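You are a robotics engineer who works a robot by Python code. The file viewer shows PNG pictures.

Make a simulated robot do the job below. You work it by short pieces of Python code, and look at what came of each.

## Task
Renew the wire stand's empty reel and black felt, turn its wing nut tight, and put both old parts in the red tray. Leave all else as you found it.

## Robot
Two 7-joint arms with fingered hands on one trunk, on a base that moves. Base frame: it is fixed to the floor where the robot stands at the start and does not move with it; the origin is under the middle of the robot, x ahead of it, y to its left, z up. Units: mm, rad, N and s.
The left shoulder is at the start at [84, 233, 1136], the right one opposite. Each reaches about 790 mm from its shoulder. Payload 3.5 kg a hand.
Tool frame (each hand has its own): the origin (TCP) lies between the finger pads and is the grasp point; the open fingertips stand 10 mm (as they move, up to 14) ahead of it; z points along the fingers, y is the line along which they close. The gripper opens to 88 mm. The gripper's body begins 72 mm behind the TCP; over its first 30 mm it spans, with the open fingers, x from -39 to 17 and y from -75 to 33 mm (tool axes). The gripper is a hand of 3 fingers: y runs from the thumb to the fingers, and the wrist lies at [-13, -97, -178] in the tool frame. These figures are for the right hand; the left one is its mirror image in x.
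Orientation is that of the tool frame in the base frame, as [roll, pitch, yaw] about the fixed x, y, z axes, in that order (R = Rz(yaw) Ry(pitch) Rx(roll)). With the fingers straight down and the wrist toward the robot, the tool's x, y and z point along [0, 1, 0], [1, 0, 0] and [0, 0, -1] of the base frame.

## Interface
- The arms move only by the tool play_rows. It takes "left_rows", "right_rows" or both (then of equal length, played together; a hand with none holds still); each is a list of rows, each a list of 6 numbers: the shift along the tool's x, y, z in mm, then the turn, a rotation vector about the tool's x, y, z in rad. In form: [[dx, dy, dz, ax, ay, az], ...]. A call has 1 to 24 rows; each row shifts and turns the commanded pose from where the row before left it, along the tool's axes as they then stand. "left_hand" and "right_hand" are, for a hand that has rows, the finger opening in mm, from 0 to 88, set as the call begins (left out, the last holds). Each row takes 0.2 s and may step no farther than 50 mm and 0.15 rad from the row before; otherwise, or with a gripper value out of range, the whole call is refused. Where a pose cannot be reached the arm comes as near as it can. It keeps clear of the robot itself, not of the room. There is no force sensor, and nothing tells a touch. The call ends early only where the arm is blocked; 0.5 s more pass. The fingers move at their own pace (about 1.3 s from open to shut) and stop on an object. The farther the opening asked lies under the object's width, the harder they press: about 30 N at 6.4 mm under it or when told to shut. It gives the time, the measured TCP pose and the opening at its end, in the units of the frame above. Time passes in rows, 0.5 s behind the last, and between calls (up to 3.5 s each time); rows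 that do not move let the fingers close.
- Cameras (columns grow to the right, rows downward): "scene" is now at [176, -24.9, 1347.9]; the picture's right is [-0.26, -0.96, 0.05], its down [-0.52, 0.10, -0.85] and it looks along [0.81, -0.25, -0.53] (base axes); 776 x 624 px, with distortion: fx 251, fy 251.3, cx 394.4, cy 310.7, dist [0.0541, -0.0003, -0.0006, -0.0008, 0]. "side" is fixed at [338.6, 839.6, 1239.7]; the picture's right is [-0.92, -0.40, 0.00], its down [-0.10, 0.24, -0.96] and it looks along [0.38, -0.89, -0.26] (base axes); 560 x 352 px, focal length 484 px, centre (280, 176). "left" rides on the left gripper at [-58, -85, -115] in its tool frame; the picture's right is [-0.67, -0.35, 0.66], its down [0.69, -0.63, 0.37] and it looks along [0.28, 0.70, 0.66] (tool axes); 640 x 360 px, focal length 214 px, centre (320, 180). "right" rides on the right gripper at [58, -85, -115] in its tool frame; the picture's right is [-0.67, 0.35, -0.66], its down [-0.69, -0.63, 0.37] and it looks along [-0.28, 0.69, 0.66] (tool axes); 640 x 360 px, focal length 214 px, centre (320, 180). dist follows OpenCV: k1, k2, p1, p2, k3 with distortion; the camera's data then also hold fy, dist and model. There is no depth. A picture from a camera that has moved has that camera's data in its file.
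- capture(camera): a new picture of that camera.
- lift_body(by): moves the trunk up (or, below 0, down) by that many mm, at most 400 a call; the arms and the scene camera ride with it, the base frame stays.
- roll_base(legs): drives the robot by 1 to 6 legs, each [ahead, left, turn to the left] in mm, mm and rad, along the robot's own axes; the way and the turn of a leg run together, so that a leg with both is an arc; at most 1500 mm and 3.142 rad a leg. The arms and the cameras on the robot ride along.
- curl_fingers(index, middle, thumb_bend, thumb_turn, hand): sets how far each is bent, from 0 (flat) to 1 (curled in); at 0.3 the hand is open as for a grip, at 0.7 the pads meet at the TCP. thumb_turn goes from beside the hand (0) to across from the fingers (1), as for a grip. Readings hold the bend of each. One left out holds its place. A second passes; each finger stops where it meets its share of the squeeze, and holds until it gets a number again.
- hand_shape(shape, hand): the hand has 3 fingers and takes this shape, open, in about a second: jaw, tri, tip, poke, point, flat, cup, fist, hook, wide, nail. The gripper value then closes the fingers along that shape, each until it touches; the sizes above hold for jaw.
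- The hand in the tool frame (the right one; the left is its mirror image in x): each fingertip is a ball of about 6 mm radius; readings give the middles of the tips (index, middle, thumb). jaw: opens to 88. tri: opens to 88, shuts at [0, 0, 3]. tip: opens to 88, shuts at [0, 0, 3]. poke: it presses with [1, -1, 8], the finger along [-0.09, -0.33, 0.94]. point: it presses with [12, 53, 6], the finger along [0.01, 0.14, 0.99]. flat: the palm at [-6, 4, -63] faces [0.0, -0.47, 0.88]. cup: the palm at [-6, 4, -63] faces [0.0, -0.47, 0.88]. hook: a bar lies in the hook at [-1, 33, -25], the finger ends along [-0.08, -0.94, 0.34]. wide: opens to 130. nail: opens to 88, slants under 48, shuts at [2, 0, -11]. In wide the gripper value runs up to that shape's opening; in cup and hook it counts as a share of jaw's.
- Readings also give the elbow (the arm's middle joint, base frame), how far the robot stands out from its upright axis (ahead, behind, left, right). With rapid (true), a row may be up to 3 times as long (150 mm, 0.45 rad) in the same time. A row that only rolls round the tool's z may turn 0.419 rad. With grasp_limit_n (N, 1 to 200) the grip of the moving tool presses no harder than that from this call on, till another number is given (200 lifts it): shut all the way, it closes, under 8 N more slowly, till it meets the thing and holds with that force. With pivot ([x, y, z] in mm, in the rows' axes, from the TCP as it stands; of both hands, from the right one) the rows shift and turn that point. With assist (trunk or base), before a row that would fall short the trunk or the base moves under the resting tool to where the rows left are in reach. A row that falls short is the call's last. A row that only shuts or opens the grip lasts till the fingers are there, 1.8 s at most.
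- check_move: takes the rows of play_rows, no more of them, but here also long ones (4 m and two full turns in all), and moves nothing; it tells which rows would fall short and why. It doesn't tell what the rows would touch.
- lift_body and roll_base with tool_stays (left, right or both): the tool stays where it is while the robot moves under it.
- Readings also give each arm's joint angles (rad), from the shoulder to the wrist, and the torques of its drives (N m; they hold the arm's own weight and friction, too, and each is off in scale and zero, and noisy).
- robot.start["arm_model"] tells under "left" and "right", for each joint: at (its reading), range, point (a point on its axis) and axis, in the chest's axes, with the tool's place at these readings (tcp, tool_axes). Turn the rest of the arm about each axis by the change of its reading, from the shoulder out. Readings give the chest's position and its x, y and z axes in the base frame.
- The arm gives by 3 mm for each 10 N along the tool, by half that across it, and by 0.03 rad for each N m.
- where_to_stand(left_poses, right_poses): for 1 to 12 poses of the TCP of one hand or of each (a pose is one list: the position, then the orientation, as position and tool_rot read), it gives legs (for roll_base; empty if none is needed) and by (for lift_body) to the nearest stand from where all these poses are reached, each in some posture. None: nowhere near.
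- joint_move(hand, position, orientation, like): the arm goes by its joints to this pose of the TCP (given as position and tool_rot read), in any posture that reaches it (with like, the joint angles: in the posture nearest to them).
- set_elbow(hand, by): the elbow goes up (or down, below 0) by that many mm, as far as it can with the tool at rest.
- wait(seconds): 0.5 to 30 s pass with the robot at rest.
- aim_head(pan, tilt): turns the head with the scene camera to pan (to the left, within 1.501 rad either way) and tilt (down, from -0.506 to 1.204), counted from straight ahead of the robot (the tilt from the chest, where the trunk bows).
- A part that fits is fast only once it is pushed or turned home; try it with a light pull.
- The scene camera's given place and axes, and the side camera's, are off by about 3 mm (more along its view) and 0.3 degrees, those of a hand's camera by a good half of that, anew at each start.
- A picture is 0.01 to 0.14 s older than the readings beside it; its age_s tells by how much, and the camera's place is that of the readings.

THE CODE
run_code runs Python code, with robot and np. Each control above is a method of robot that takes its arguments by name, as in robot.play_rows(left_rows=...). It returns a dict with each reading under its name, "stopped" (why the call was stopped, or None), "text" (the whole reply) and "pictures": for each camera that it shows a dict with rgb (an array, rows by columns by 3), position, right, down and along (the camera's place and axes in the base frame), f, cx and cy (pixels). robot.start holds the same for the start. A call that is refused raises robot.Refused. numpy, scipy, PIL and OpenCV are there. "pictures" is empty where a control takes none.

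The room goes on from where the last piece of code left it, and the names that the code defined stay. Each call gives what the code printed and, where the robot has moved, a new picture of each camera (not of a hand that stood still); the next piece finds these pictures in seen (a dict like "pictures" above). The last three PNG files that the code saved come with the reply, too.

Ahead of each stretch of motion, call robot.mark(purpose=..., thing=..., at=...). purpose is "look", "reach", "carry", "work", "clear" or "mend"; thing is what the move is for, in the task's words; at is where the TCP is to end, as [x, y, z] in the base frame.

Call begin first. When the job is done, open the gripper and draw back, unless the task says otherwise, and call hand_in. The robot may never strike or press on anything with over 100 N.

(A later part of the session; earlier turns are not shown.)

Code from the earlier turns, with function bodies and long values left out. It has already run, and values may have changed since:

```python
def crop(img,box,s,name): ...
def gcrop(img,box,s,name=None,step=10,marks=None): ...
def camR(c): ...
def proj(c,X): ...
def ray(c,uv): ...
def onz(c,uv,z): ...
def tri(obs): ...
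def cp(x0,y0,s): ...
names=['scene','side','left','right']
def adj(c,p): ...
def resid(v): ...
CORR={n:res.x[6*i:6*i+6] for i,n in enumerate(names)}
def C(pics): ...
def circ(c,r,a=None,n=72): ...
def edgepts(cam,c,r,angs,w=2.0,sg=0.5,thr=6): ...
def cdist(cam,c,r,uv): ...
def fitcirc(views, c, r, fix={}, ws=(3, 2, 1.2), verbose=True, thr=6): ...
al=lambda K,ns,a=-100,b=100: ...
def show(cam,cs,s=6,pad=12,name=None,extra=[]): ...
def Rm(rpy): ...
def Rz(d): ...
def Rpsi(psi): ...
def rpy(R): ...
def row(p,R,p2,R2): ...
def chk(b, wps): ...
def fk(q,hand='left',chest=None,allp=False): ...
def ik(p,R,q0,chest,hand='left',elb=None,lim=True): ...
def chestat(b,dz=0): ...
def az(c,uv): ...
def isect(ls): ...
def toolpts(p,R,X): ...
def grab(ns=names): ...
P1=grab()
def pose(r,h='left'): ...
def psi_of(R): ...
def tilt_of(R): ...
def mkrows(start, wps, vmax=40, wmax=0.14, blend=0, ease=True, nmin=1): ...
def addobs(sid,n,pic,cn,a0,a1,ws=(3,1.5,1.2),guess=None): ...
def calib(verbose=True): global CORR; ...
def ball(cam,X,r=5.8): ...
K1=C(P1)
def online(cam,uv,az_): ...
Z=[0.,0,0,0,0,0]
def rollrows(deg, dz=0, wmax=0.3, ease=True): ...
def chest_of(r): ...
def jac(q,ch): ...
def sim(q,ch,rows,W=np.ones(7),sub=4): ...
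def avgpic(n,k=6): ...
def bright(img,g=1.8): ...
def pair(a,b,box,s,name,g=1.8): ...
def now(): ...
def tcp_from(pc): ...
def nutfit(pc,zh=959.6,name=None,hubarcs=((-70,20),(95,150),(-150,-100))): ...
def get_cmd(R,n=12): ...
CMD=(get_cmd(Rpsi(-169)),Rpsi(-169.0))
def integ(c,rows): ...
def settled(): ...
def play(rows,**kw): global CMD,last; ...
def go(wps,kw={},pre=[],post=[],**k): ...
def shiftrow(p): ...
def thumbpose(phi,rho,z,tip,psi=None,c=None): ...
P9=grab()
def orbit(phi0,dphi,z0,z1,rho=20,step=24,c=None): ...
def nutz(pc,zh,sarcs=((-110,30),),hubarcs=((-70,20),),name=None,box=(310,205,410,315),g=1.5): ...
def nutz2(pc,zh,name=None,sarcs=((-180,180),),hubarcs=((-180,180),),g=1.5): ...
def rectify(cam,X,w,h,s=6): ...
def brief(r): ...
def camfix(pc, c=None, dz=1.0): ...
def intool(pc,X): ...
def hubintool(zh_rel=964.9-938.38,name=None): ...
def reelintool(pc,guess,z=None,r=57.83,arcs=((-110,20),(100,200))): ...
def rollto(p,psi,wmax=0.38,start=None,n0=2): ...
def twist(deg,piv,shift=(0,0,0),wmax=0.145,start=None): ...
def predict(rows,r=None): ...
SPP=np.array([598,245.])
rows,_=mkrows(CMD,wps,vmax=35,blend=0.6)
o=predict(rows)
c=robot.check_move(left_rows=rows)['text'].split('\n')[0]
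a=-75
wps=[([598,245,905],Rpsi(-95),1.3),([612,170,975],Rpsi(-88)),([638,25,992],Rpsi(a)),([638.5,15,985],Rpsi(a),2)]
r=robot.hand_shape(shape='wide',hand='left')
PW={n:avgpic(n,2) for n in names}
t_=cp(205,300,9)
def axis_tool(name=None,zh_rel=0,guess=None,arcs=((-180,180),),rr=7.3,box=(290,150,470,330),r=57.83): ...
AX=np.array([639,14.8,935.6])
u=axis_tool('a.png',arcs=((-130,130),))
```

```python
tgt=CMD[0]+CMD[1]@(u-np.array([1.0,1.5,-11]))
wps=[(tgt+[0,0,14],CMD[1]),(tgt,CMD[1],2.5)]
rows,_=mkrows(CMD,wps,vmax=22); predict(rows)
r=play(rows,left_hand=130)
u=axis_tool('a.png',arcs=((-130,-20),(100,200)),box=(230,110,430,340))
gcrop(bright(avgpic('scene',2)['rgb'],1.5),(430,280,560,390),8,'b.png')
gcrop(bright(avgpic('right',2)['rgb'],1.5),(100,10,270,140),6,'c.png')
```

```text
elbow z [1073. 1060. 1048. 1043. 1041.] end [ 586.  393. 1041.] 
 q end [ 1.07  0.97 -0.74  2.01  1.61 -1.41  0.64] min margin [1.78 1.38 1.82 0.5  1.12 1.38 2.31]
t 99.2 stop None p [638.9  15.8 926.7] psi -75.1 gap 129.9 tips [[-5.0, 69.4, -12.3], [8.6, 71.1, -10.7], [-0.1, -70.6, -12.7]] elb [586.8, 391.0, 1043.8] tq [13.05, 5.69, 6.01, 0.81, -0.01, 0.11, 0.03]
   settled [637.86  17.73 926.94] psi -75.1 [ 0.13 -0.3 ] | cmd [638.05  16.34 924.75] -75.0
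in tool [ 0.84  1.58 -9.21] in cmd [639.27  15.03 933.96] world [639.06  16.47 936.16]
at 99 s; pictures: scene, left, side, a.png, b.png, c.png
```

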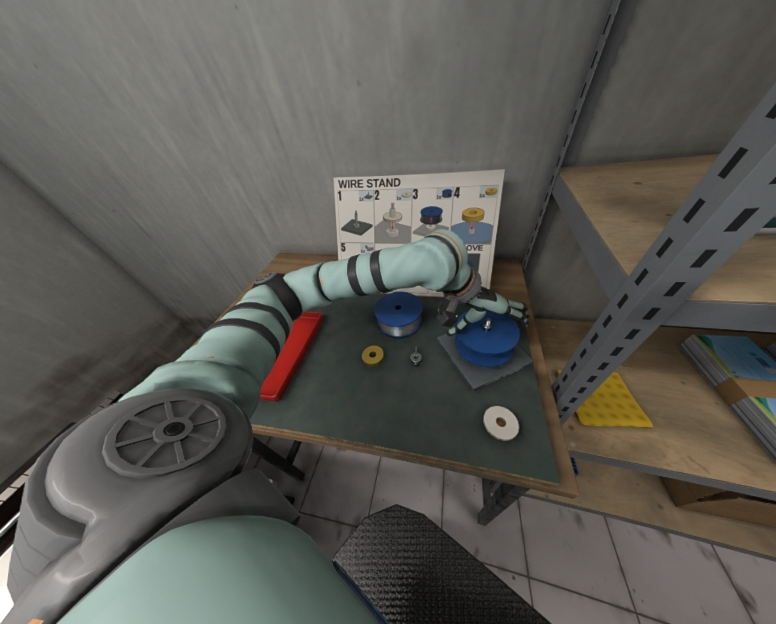

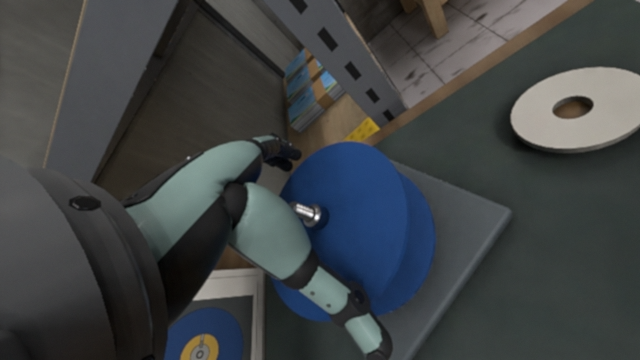

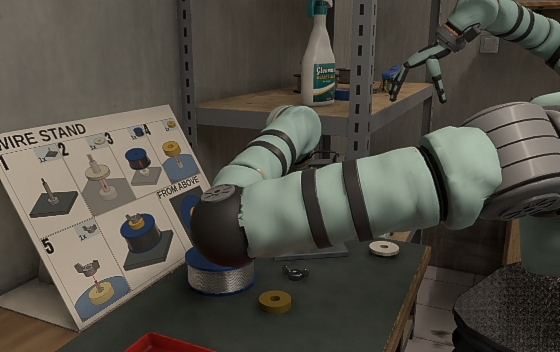

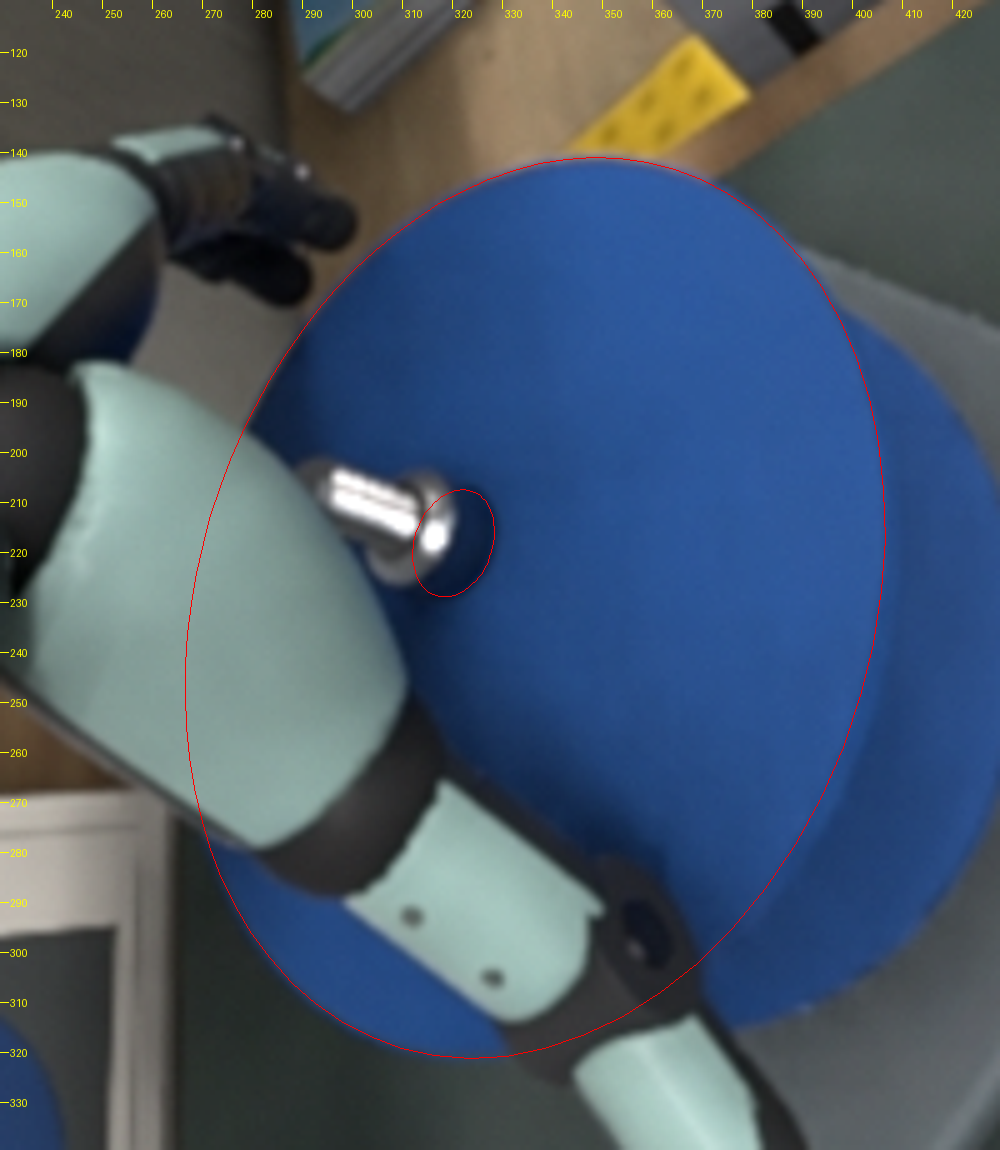

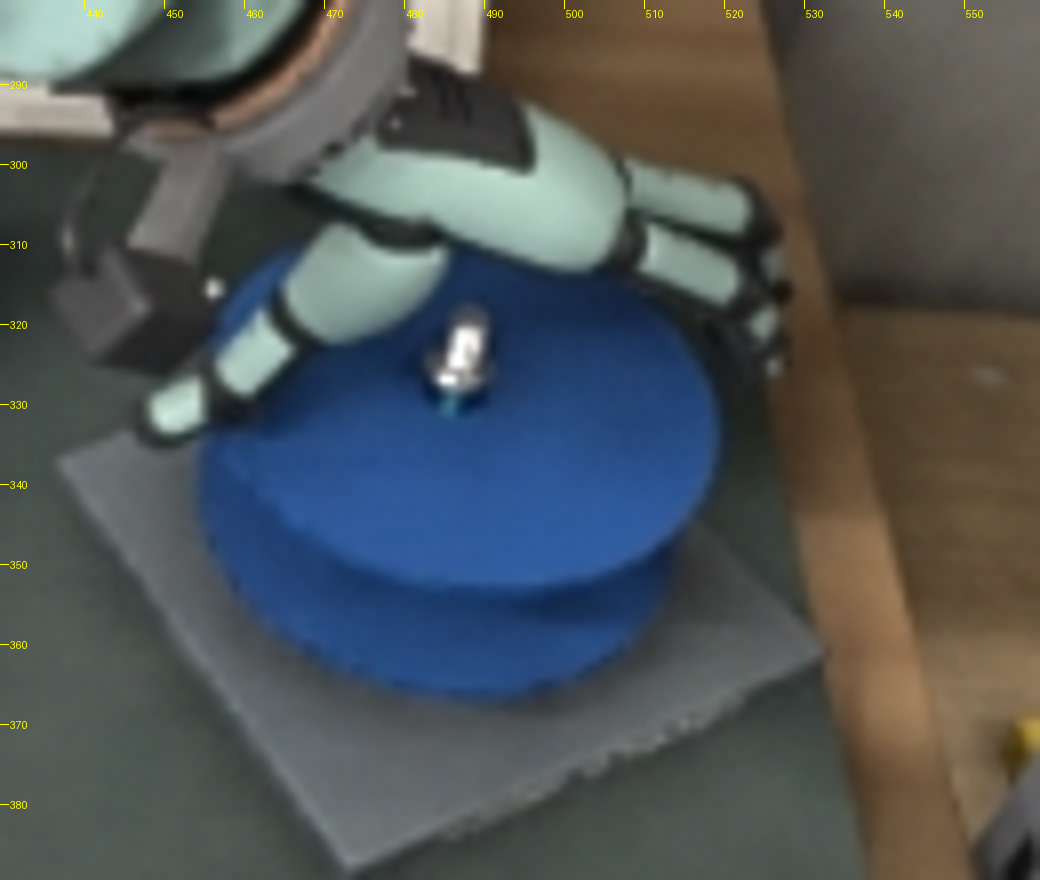

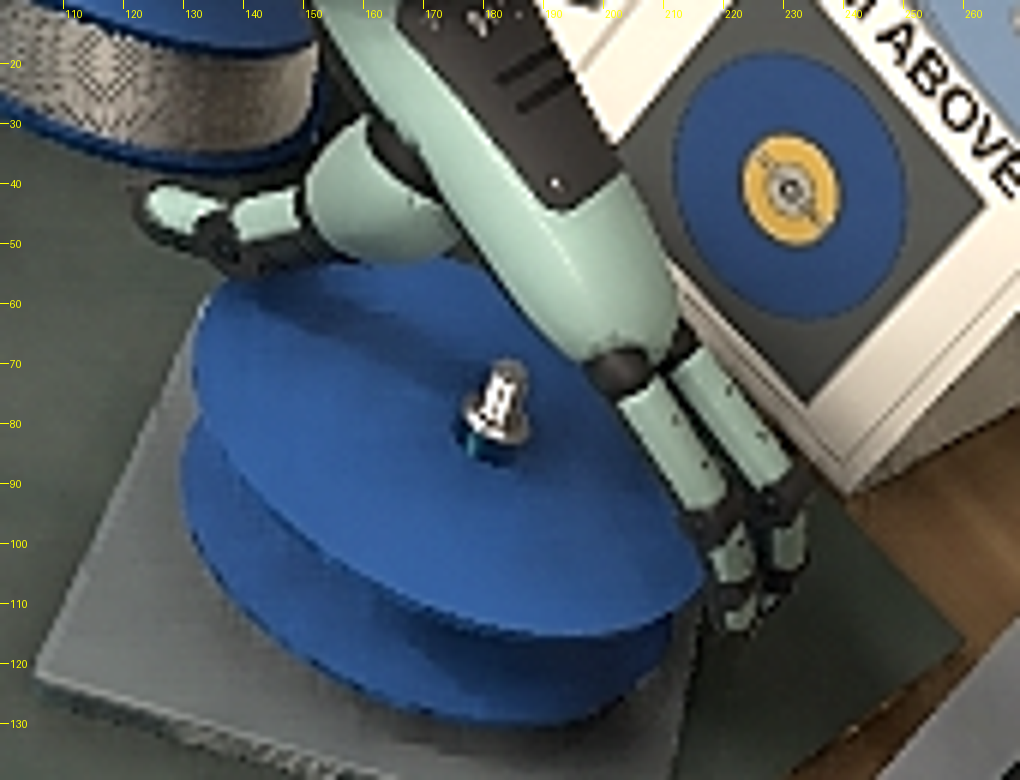

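```python
def onx(pc,uv,x):
    cam=adj(pc,CORR['left']);p,R=tcp_from(pc);o=(cam['position']-p)@R;d=ray(cam,uv)@R;t=(x-o[0])/d[0];return o+t*d
pc=avgpic('left',1); print('thumb IP',onx(pc,(357,296),-8),'MP',onx(pc,(299,270),-8))
r=play([[0,0,1.5,0,0,0]])
r=play([Z],left_hand=0,grasp_limit_n=12); print(r['left_bend'])
u=axis_tool('a.png',arcs=((-130,-20),(100,200)),box=(230,110,430,350))
robot.mark(purpose='carry',thing='empty reel',at=[630,482,900])
r=play([[0,0,-2,0,0,0],[0,0,-3,0,0,0]]); print(r['left_bend'])
u=axis_tool('b.png',arcs=((-130,-20),(100,200)),box=(230,110,430,350),guess=u)
gcrop(bright(avgpic('scene',2)['rgb'],1.5),(430,280,560,390),8,'c.png')
```

```text
thumb IP [ -8.   -55.16 -24.14] MP [ -8.   -45.98 -55.08]
t 99.6 stop None p [637.8  16.2 925.1] psi -75.1 gap 129.9 tips [[-5.0, 69.4, -12.3], [8.6, 71.1, -10.7], [-0.1, -70.6, -12.7]] elb [587.7, 394.3, 1041.8] tq [12.52, 5.77, 6.13, 0.7, 0.03, 0.2, -0.01]
   settled [637.87  16.71 925.92] psi -75.1 [ 0.18 -0.32] | cmd [638.05  16.34 923.25] -75.0
t 100.7 stop None p [637.9  15.7 925.2] psi -75.1 gap 119.9 tips [[-5.3, 63.6, -6.2], [9.0, 58.9, -0.8], [-0.8, -69.7, -12.0]] elb [587.7, 394.3, 1041.8] tq [12.76, 6.02, 5.79, 0.45, 0.16, -0.13, 0.0]
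   settled [637.86  16.56 926.75] psi -75.1 [ 0.19 -0.34] | cmd [638.05  16.34 923.25] -75.0
[0.2, 0.24, 0.0, 1.0]
in tool [  1.08   0.94 -11.84] in cmd [639.33  15.71 935.09] world [639.11  16.   938.6 ]
t 101.7 stop None p [637.9  15.3 930.1] psi -75.2 gap 109.6 tips [[-4.9, 59.8, -5.3], [9.5, 58.0, -0.7], [-0.8, -60.7, -5.3]] elb [586.9, 392.6, 1046.2] tq [13.2, 6.6, 5.99, 0.67, 0.31, -0.21, 0.0]
   settled [637.52  15.14 930.02] psi -75.1 [-0.09  0.05] | cmd [638.05  16.34 928.25] -75.0
[0.23, 0.25, 0.0, 1.0]
in tool [ 0.96 -0.4  -8.05] in cmd [638.88  16.97 936.3 ] world [638.36  15.76 938.07]
at 102 s; pictures: scene, left, side, a.png, b.png, c.png
```

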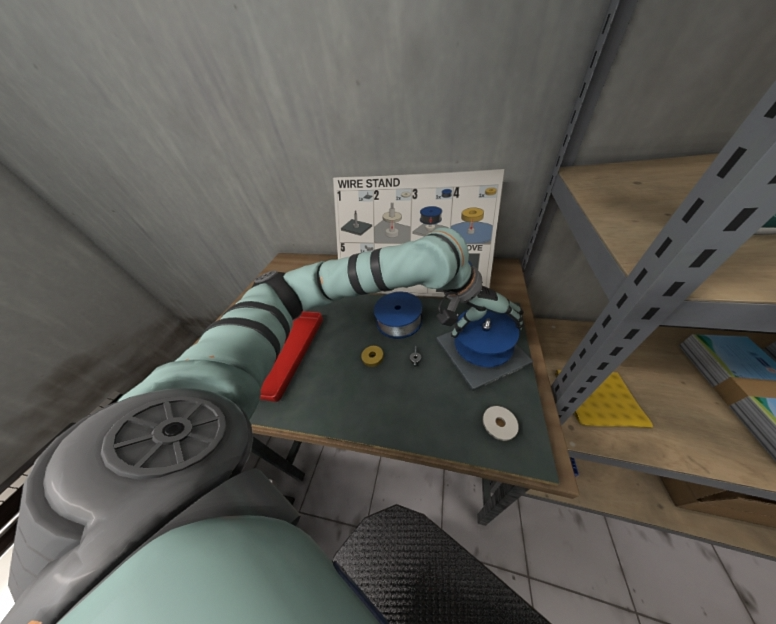

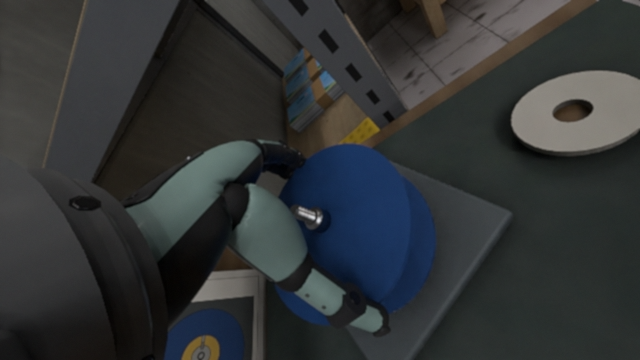

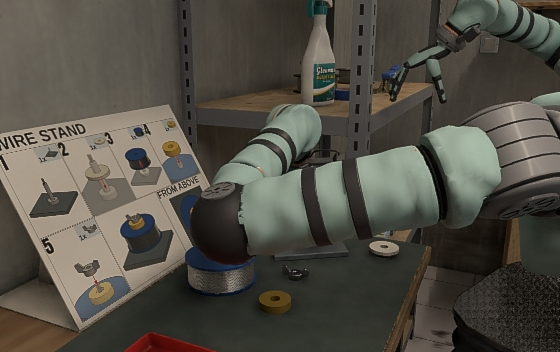

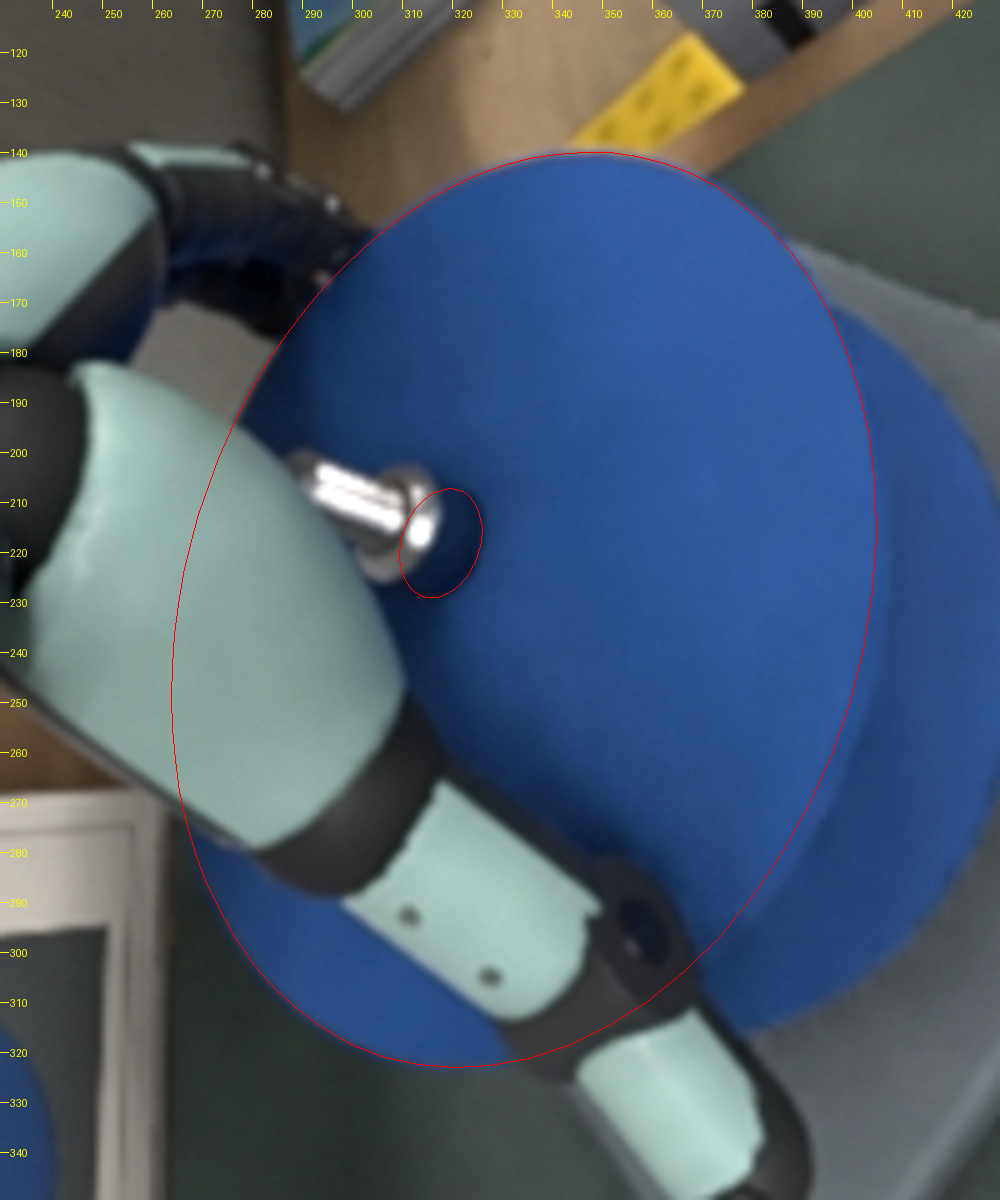

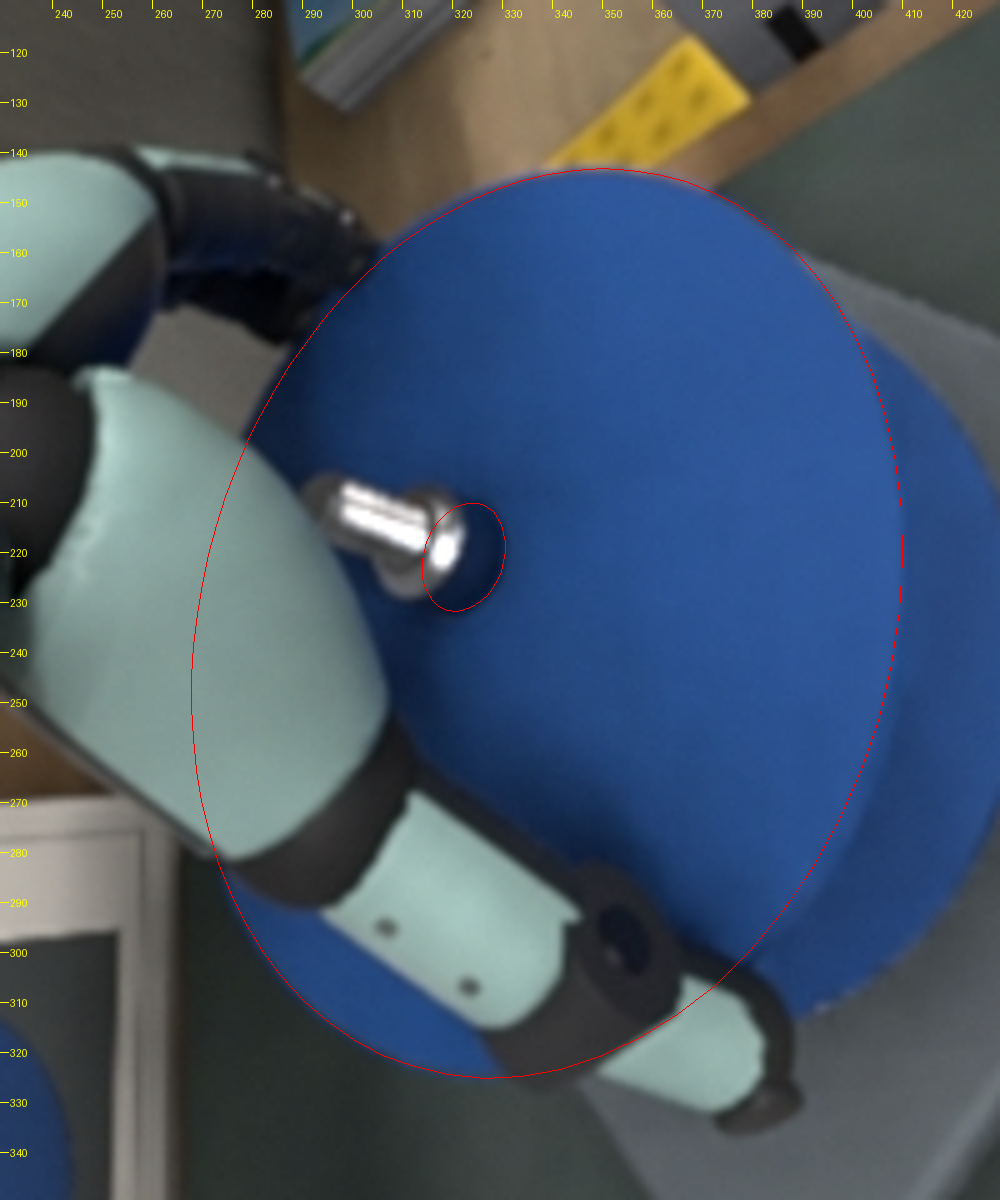

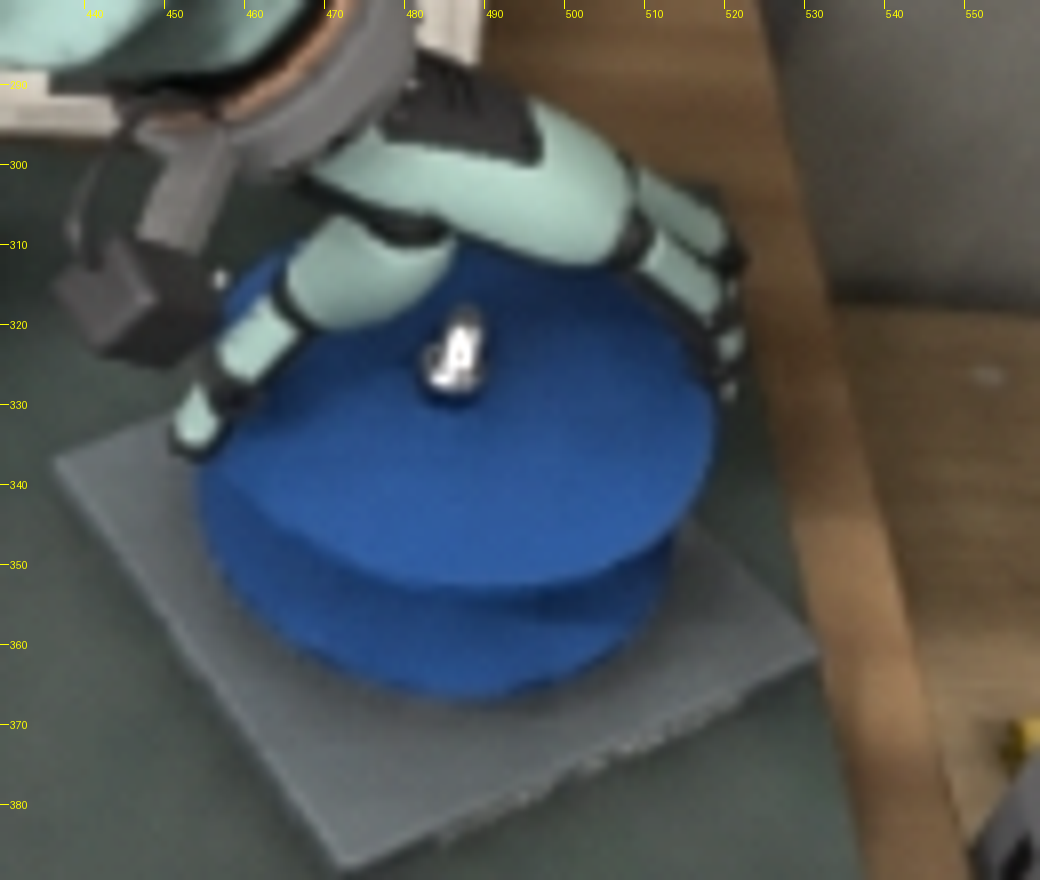

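```python
r=play([[0,0,-2,0,0,0],[0,0,-3,0,0,0],[0,0,-3,0,0,0]]); print(r['left_bend'])
u=axis_tool('b.png',arcs=((-130,-20),(100,200)),box=(230,110,430,350),guess=u)
gcrop(bright(avgpic('scene',2)['rgb'],1.5),(430,280,560,390),8,'c.png')
```

```text
t 102.8 stop None p [638.7  13.1 937.3] psi -75.2 gap 108.6 tips [[-6.0, 57.3, -3.0], [9.3, 56.4, 0.5], [1.6, -59.6, -5.3]] elb [588.2, 392.8, 1049.7] tq [13.49, 9.23, 7.14, 1.28, 0.4, -0.58, -0.05]
   settled [638.34  13.62 937.7 ] psi -75.1 [-0.08  0.25] | cmd [638.05  16.34 936.25] -75.0
[0.26, 0.26, 0.0, 1.0]
in tool [ 1.56 -1.42 -2.47] in cmd [639.18  18.12 938.72] world [639.48  15.39 940.18]
at 103 s; pictures: scene, left, side, b.png, c.png
```

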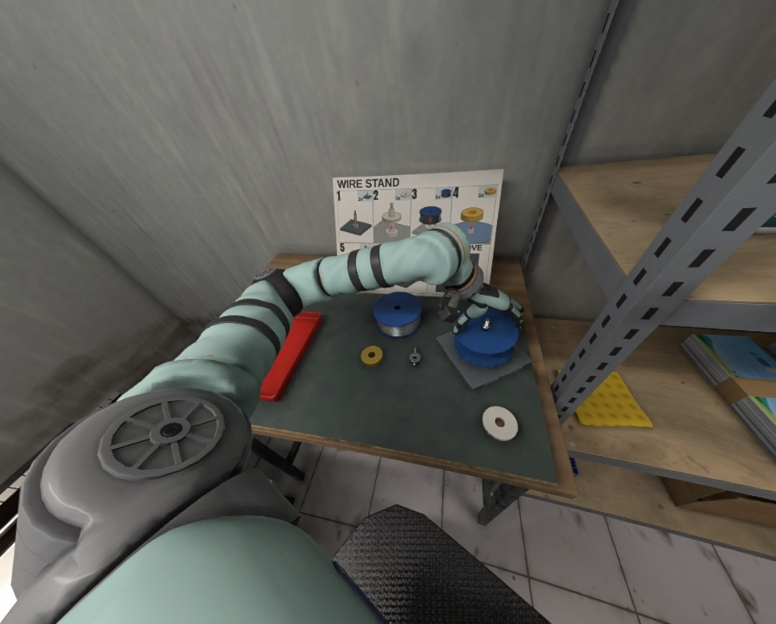

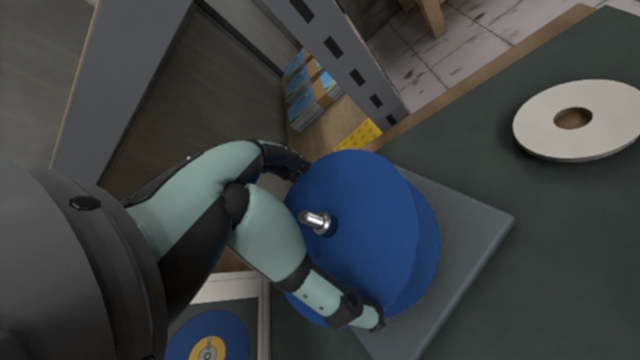

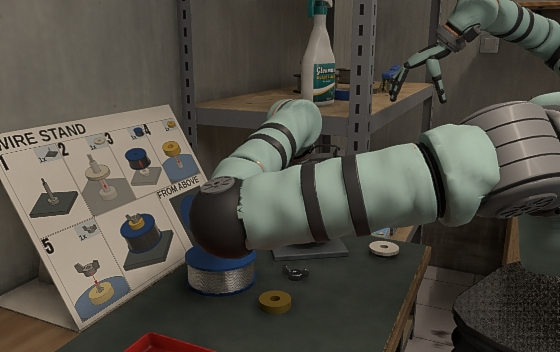

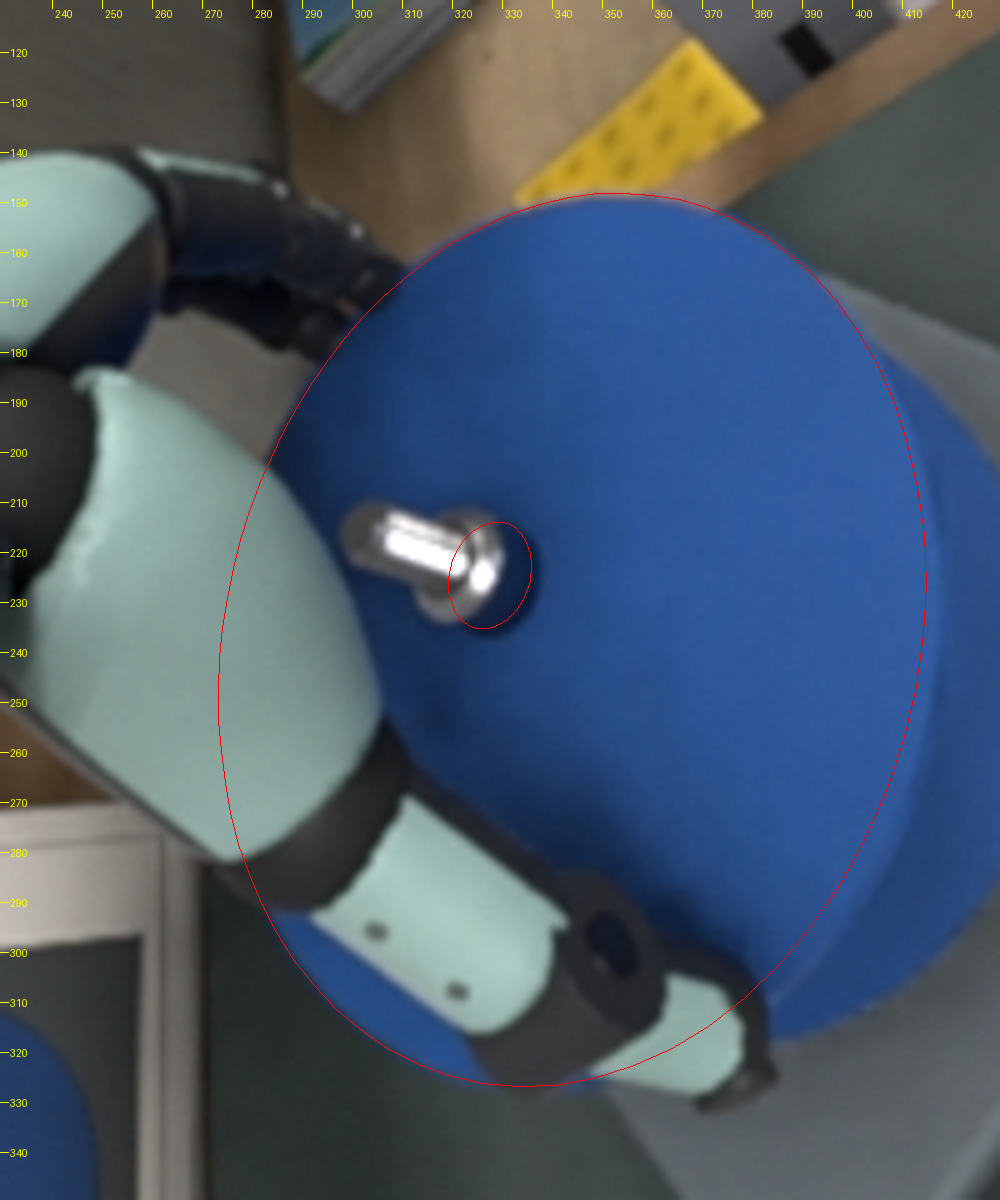

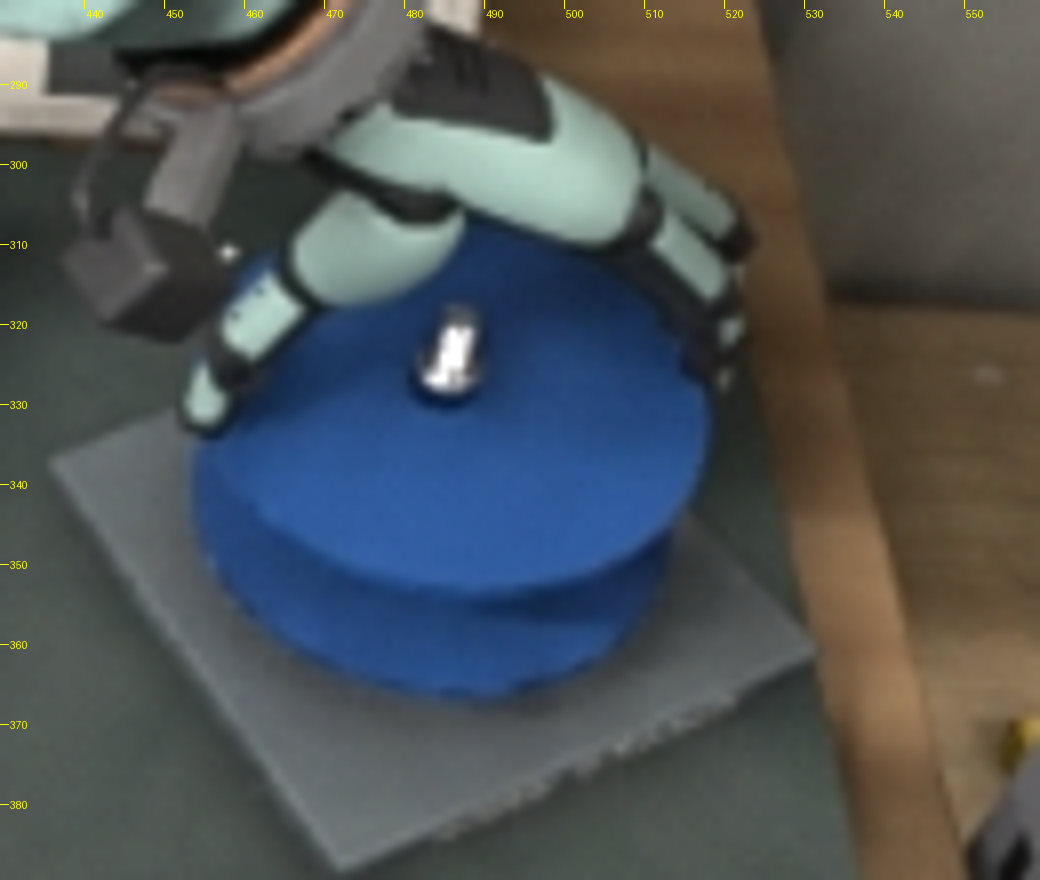

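```python
for nm,pc_,uv in (('jaw88',P1['left'],(356,277.5)),('jaw70',P9['left'],(353,266)),('now',avgpic('left',1),(352,298))): print(nm,onx(pc_,uv,-8))
robot.mark(purpose='mend',thing='empty reel',at=[638,19,925.5])
AX=np.array([639.2,15.2,935.4])
tgt=AX-CMD[1]@np.array([1.0,4.0,-10.0])
r=go([(tgt,CMD[1])],pre=[Z],kw=dict(left_hand=130,grasp_limit_n=200),vmax=6); print(r['left_bend'])
u=axis_tool('a.png',arcs=((-130,-20),(100,200)),box=(230,110,430,350))
r=play([Z,Z,Z,Z],left_hand=0); print(r['left_bend'])
u=axis_tool('b.png',arcs=((-130,-20),(100,200)),box=(230,110,430,350))
gcrop(bright(avgpic('scene',2)['rgb'],1.5),(430,280,560,390),8,'c.png')
```

```text
jaw88 [ -8.   -46.32 -17.39]
jaw70 [ -8.   -39.99 -14.77]
now [ -8.   -56.01 -28.67]
4 rows
t 104.7 stop None p [637.4  19.3 927.4] psi -75.0 gap 129.6 tips [[-4.5, 69.6, -11.6], [8.4, 70.9, -11.1], [-0.1, -71.2, -12.8]] elb [586.2, 396.9, 1044.5] tq [12.76, 6.76, 6.05, 0.76, 0.05, 0.15, -0.01]
   settled [636.98  18.17 927.84] psi -75.1 [ 0.24 -0.43] | cmd [637.2  18.8 925.4] -75.0
[0.13, 0.15, 0.0, 1.0]
in tool [ 1.46  4.86 -8.83] in cmd [639.87  14.49 934.23] world [639.61  13.92 936.71]
t 106.7 stop None p [638.   19.4 931.6] psi -75.2 gap 116.0 tips [[-3.8, 63.4, -7.4], [9.6, 62.8, -4.1], [-0.1, -57.0, -2.6]] elb [587.9, 395.5, 1046.9] tq [10.08, 5.65, 3.23, -0.11, 0.15, -0.28, -0.07]
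   settled [636.45  19.32 930.34] psi -75.1 [0.07 0.14] | cmd [637.2  18.8 925.4] -75.0
[0.21, 0.22, 0.0, 1.0]
in tool [ 1.2   3.83 -7.91] in cmd [639.35  15.41 933.31] world [638.59  15.91 938.24]
at 107 s; pictures: scene, left, side, a.png, b.png, c.png
```

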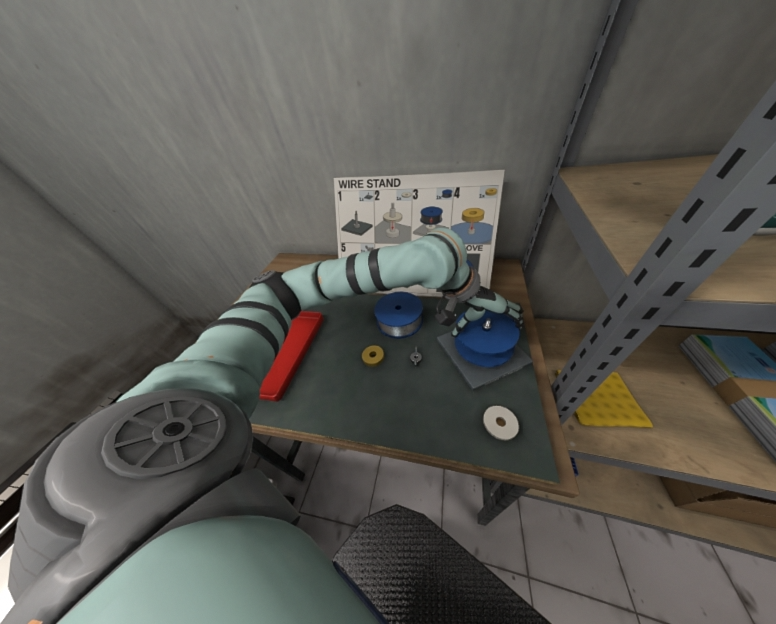

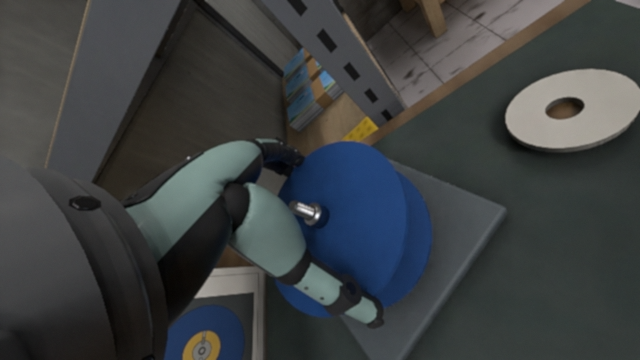

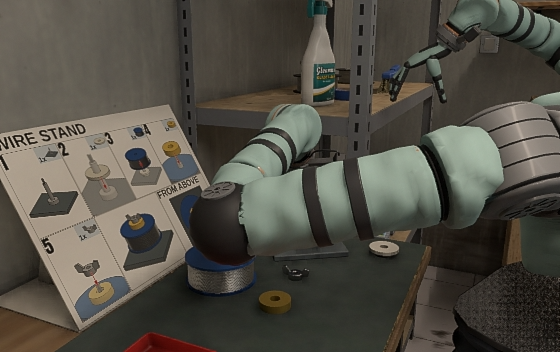

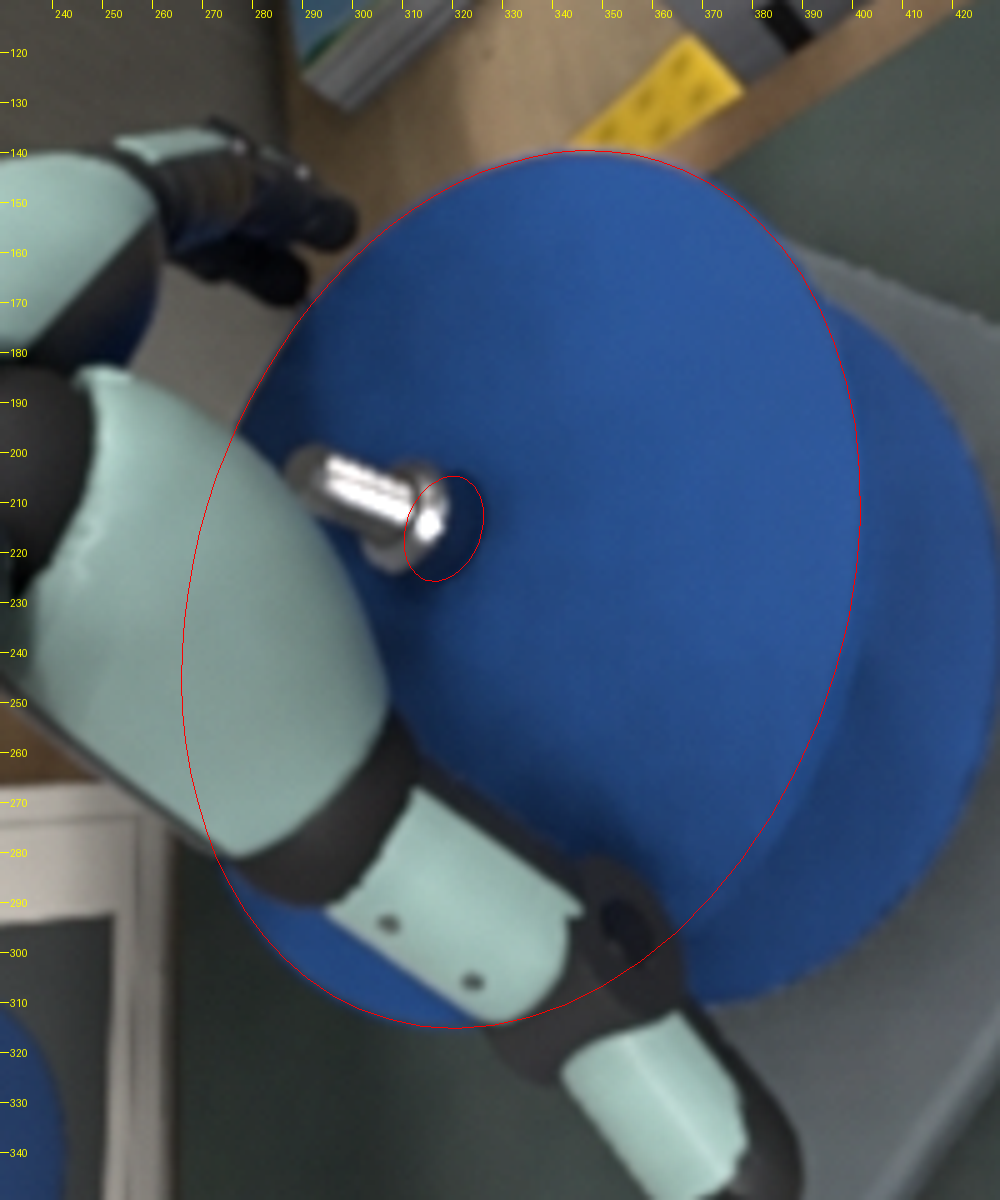

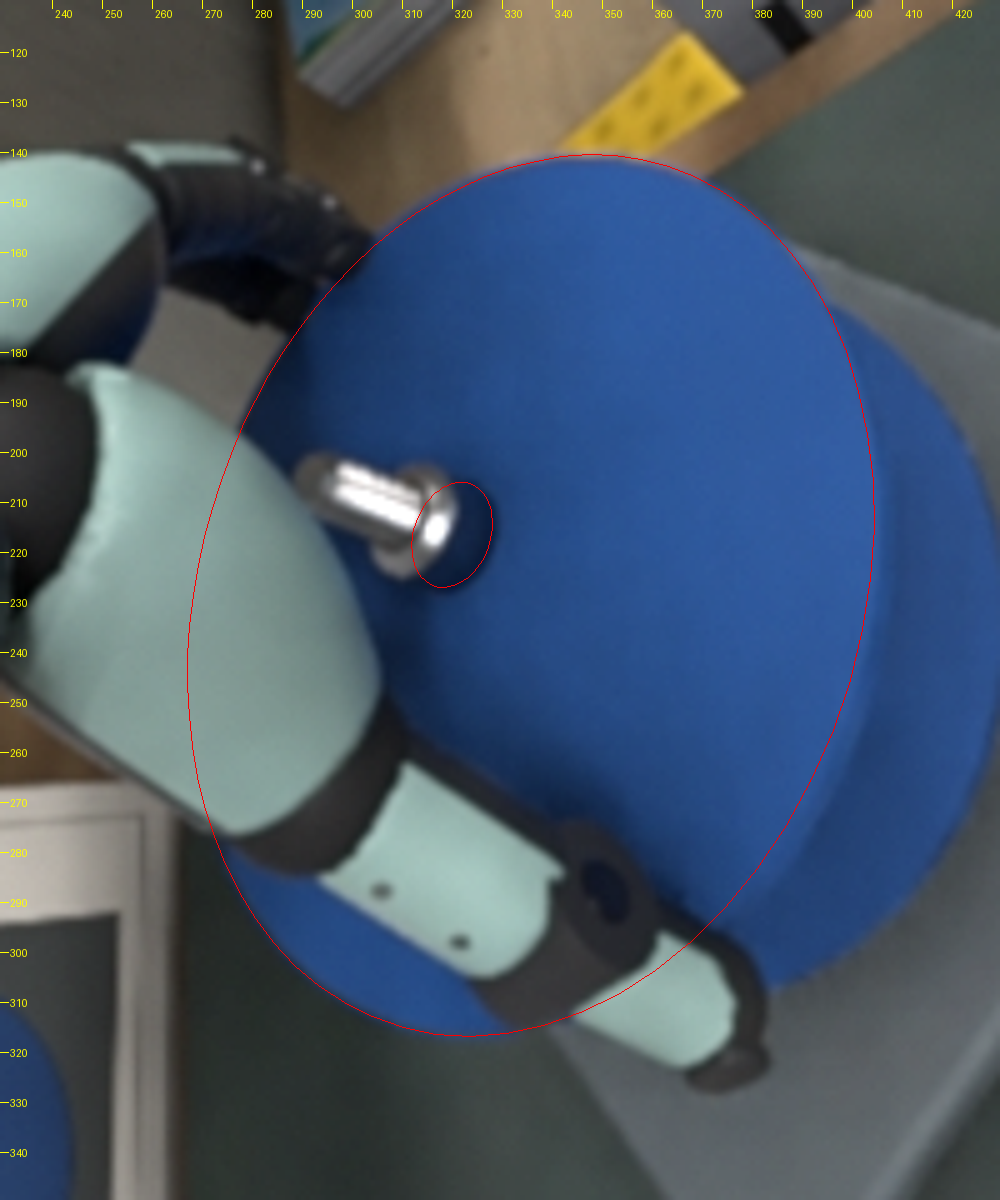

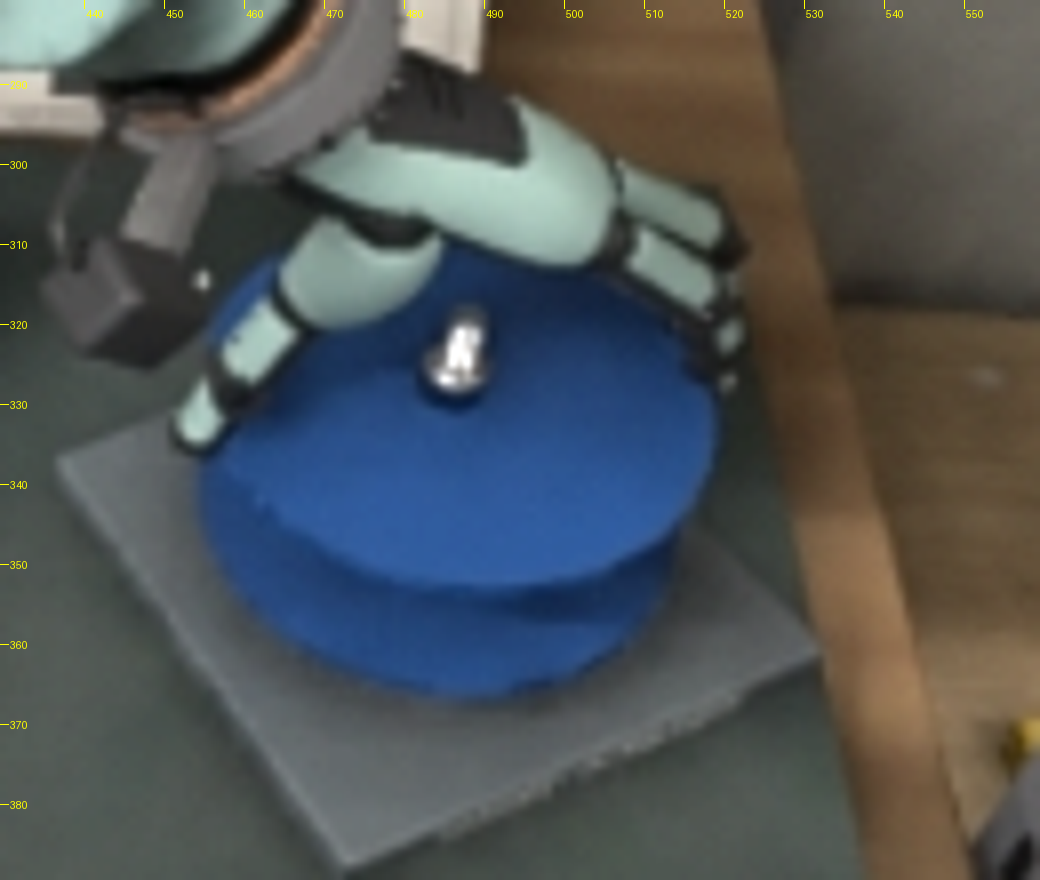

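```python
robot.mark(purpose='carry',thing='empty reel',at=[630,482,905])
r=play([[0,0,-2,0,0,0],[0,0,-3,0,0,0],[0,0,-3,0,0,0],[0,0,-2,0,0,0]]); print(r['left_bend'])
u=axis_tool('b.png',arcs=((-130,-20),(100,200)),box=(230,110,430,350),guess=u)
gcrop(bright(avgpic('scene',2)['rgb'],1.5),(430,280,560,390),8,'c.png')
```

```text
t 108.0 stop None p [637.2  21.1 943.7] psi -75.0 gap 91.4 tips [[-4.1, 45.5, -0.1], [9.7, 51.1, -1.1], [-0.8, -45.1, 1.6]] elb [590.5, 397.3, 1056.5] tq [7.82, 2.89, 1.74, -0.48, -0.23, 0.47, -0.08]
   settled [635.55  21.19 944.79] psi -75.1 [0.19 0.15] | cmd [637.2  18.8 935.4] -75.0
[0.37, 0.3, 0.33, 1.0]
in tool [ 1.88  3.12 -8.7 ] in cmd [639.82  16.28 944.1 ] world [638.13  18.64 953.49]
at 108 s; pictures: scene, left, side, b.png, c.png
```

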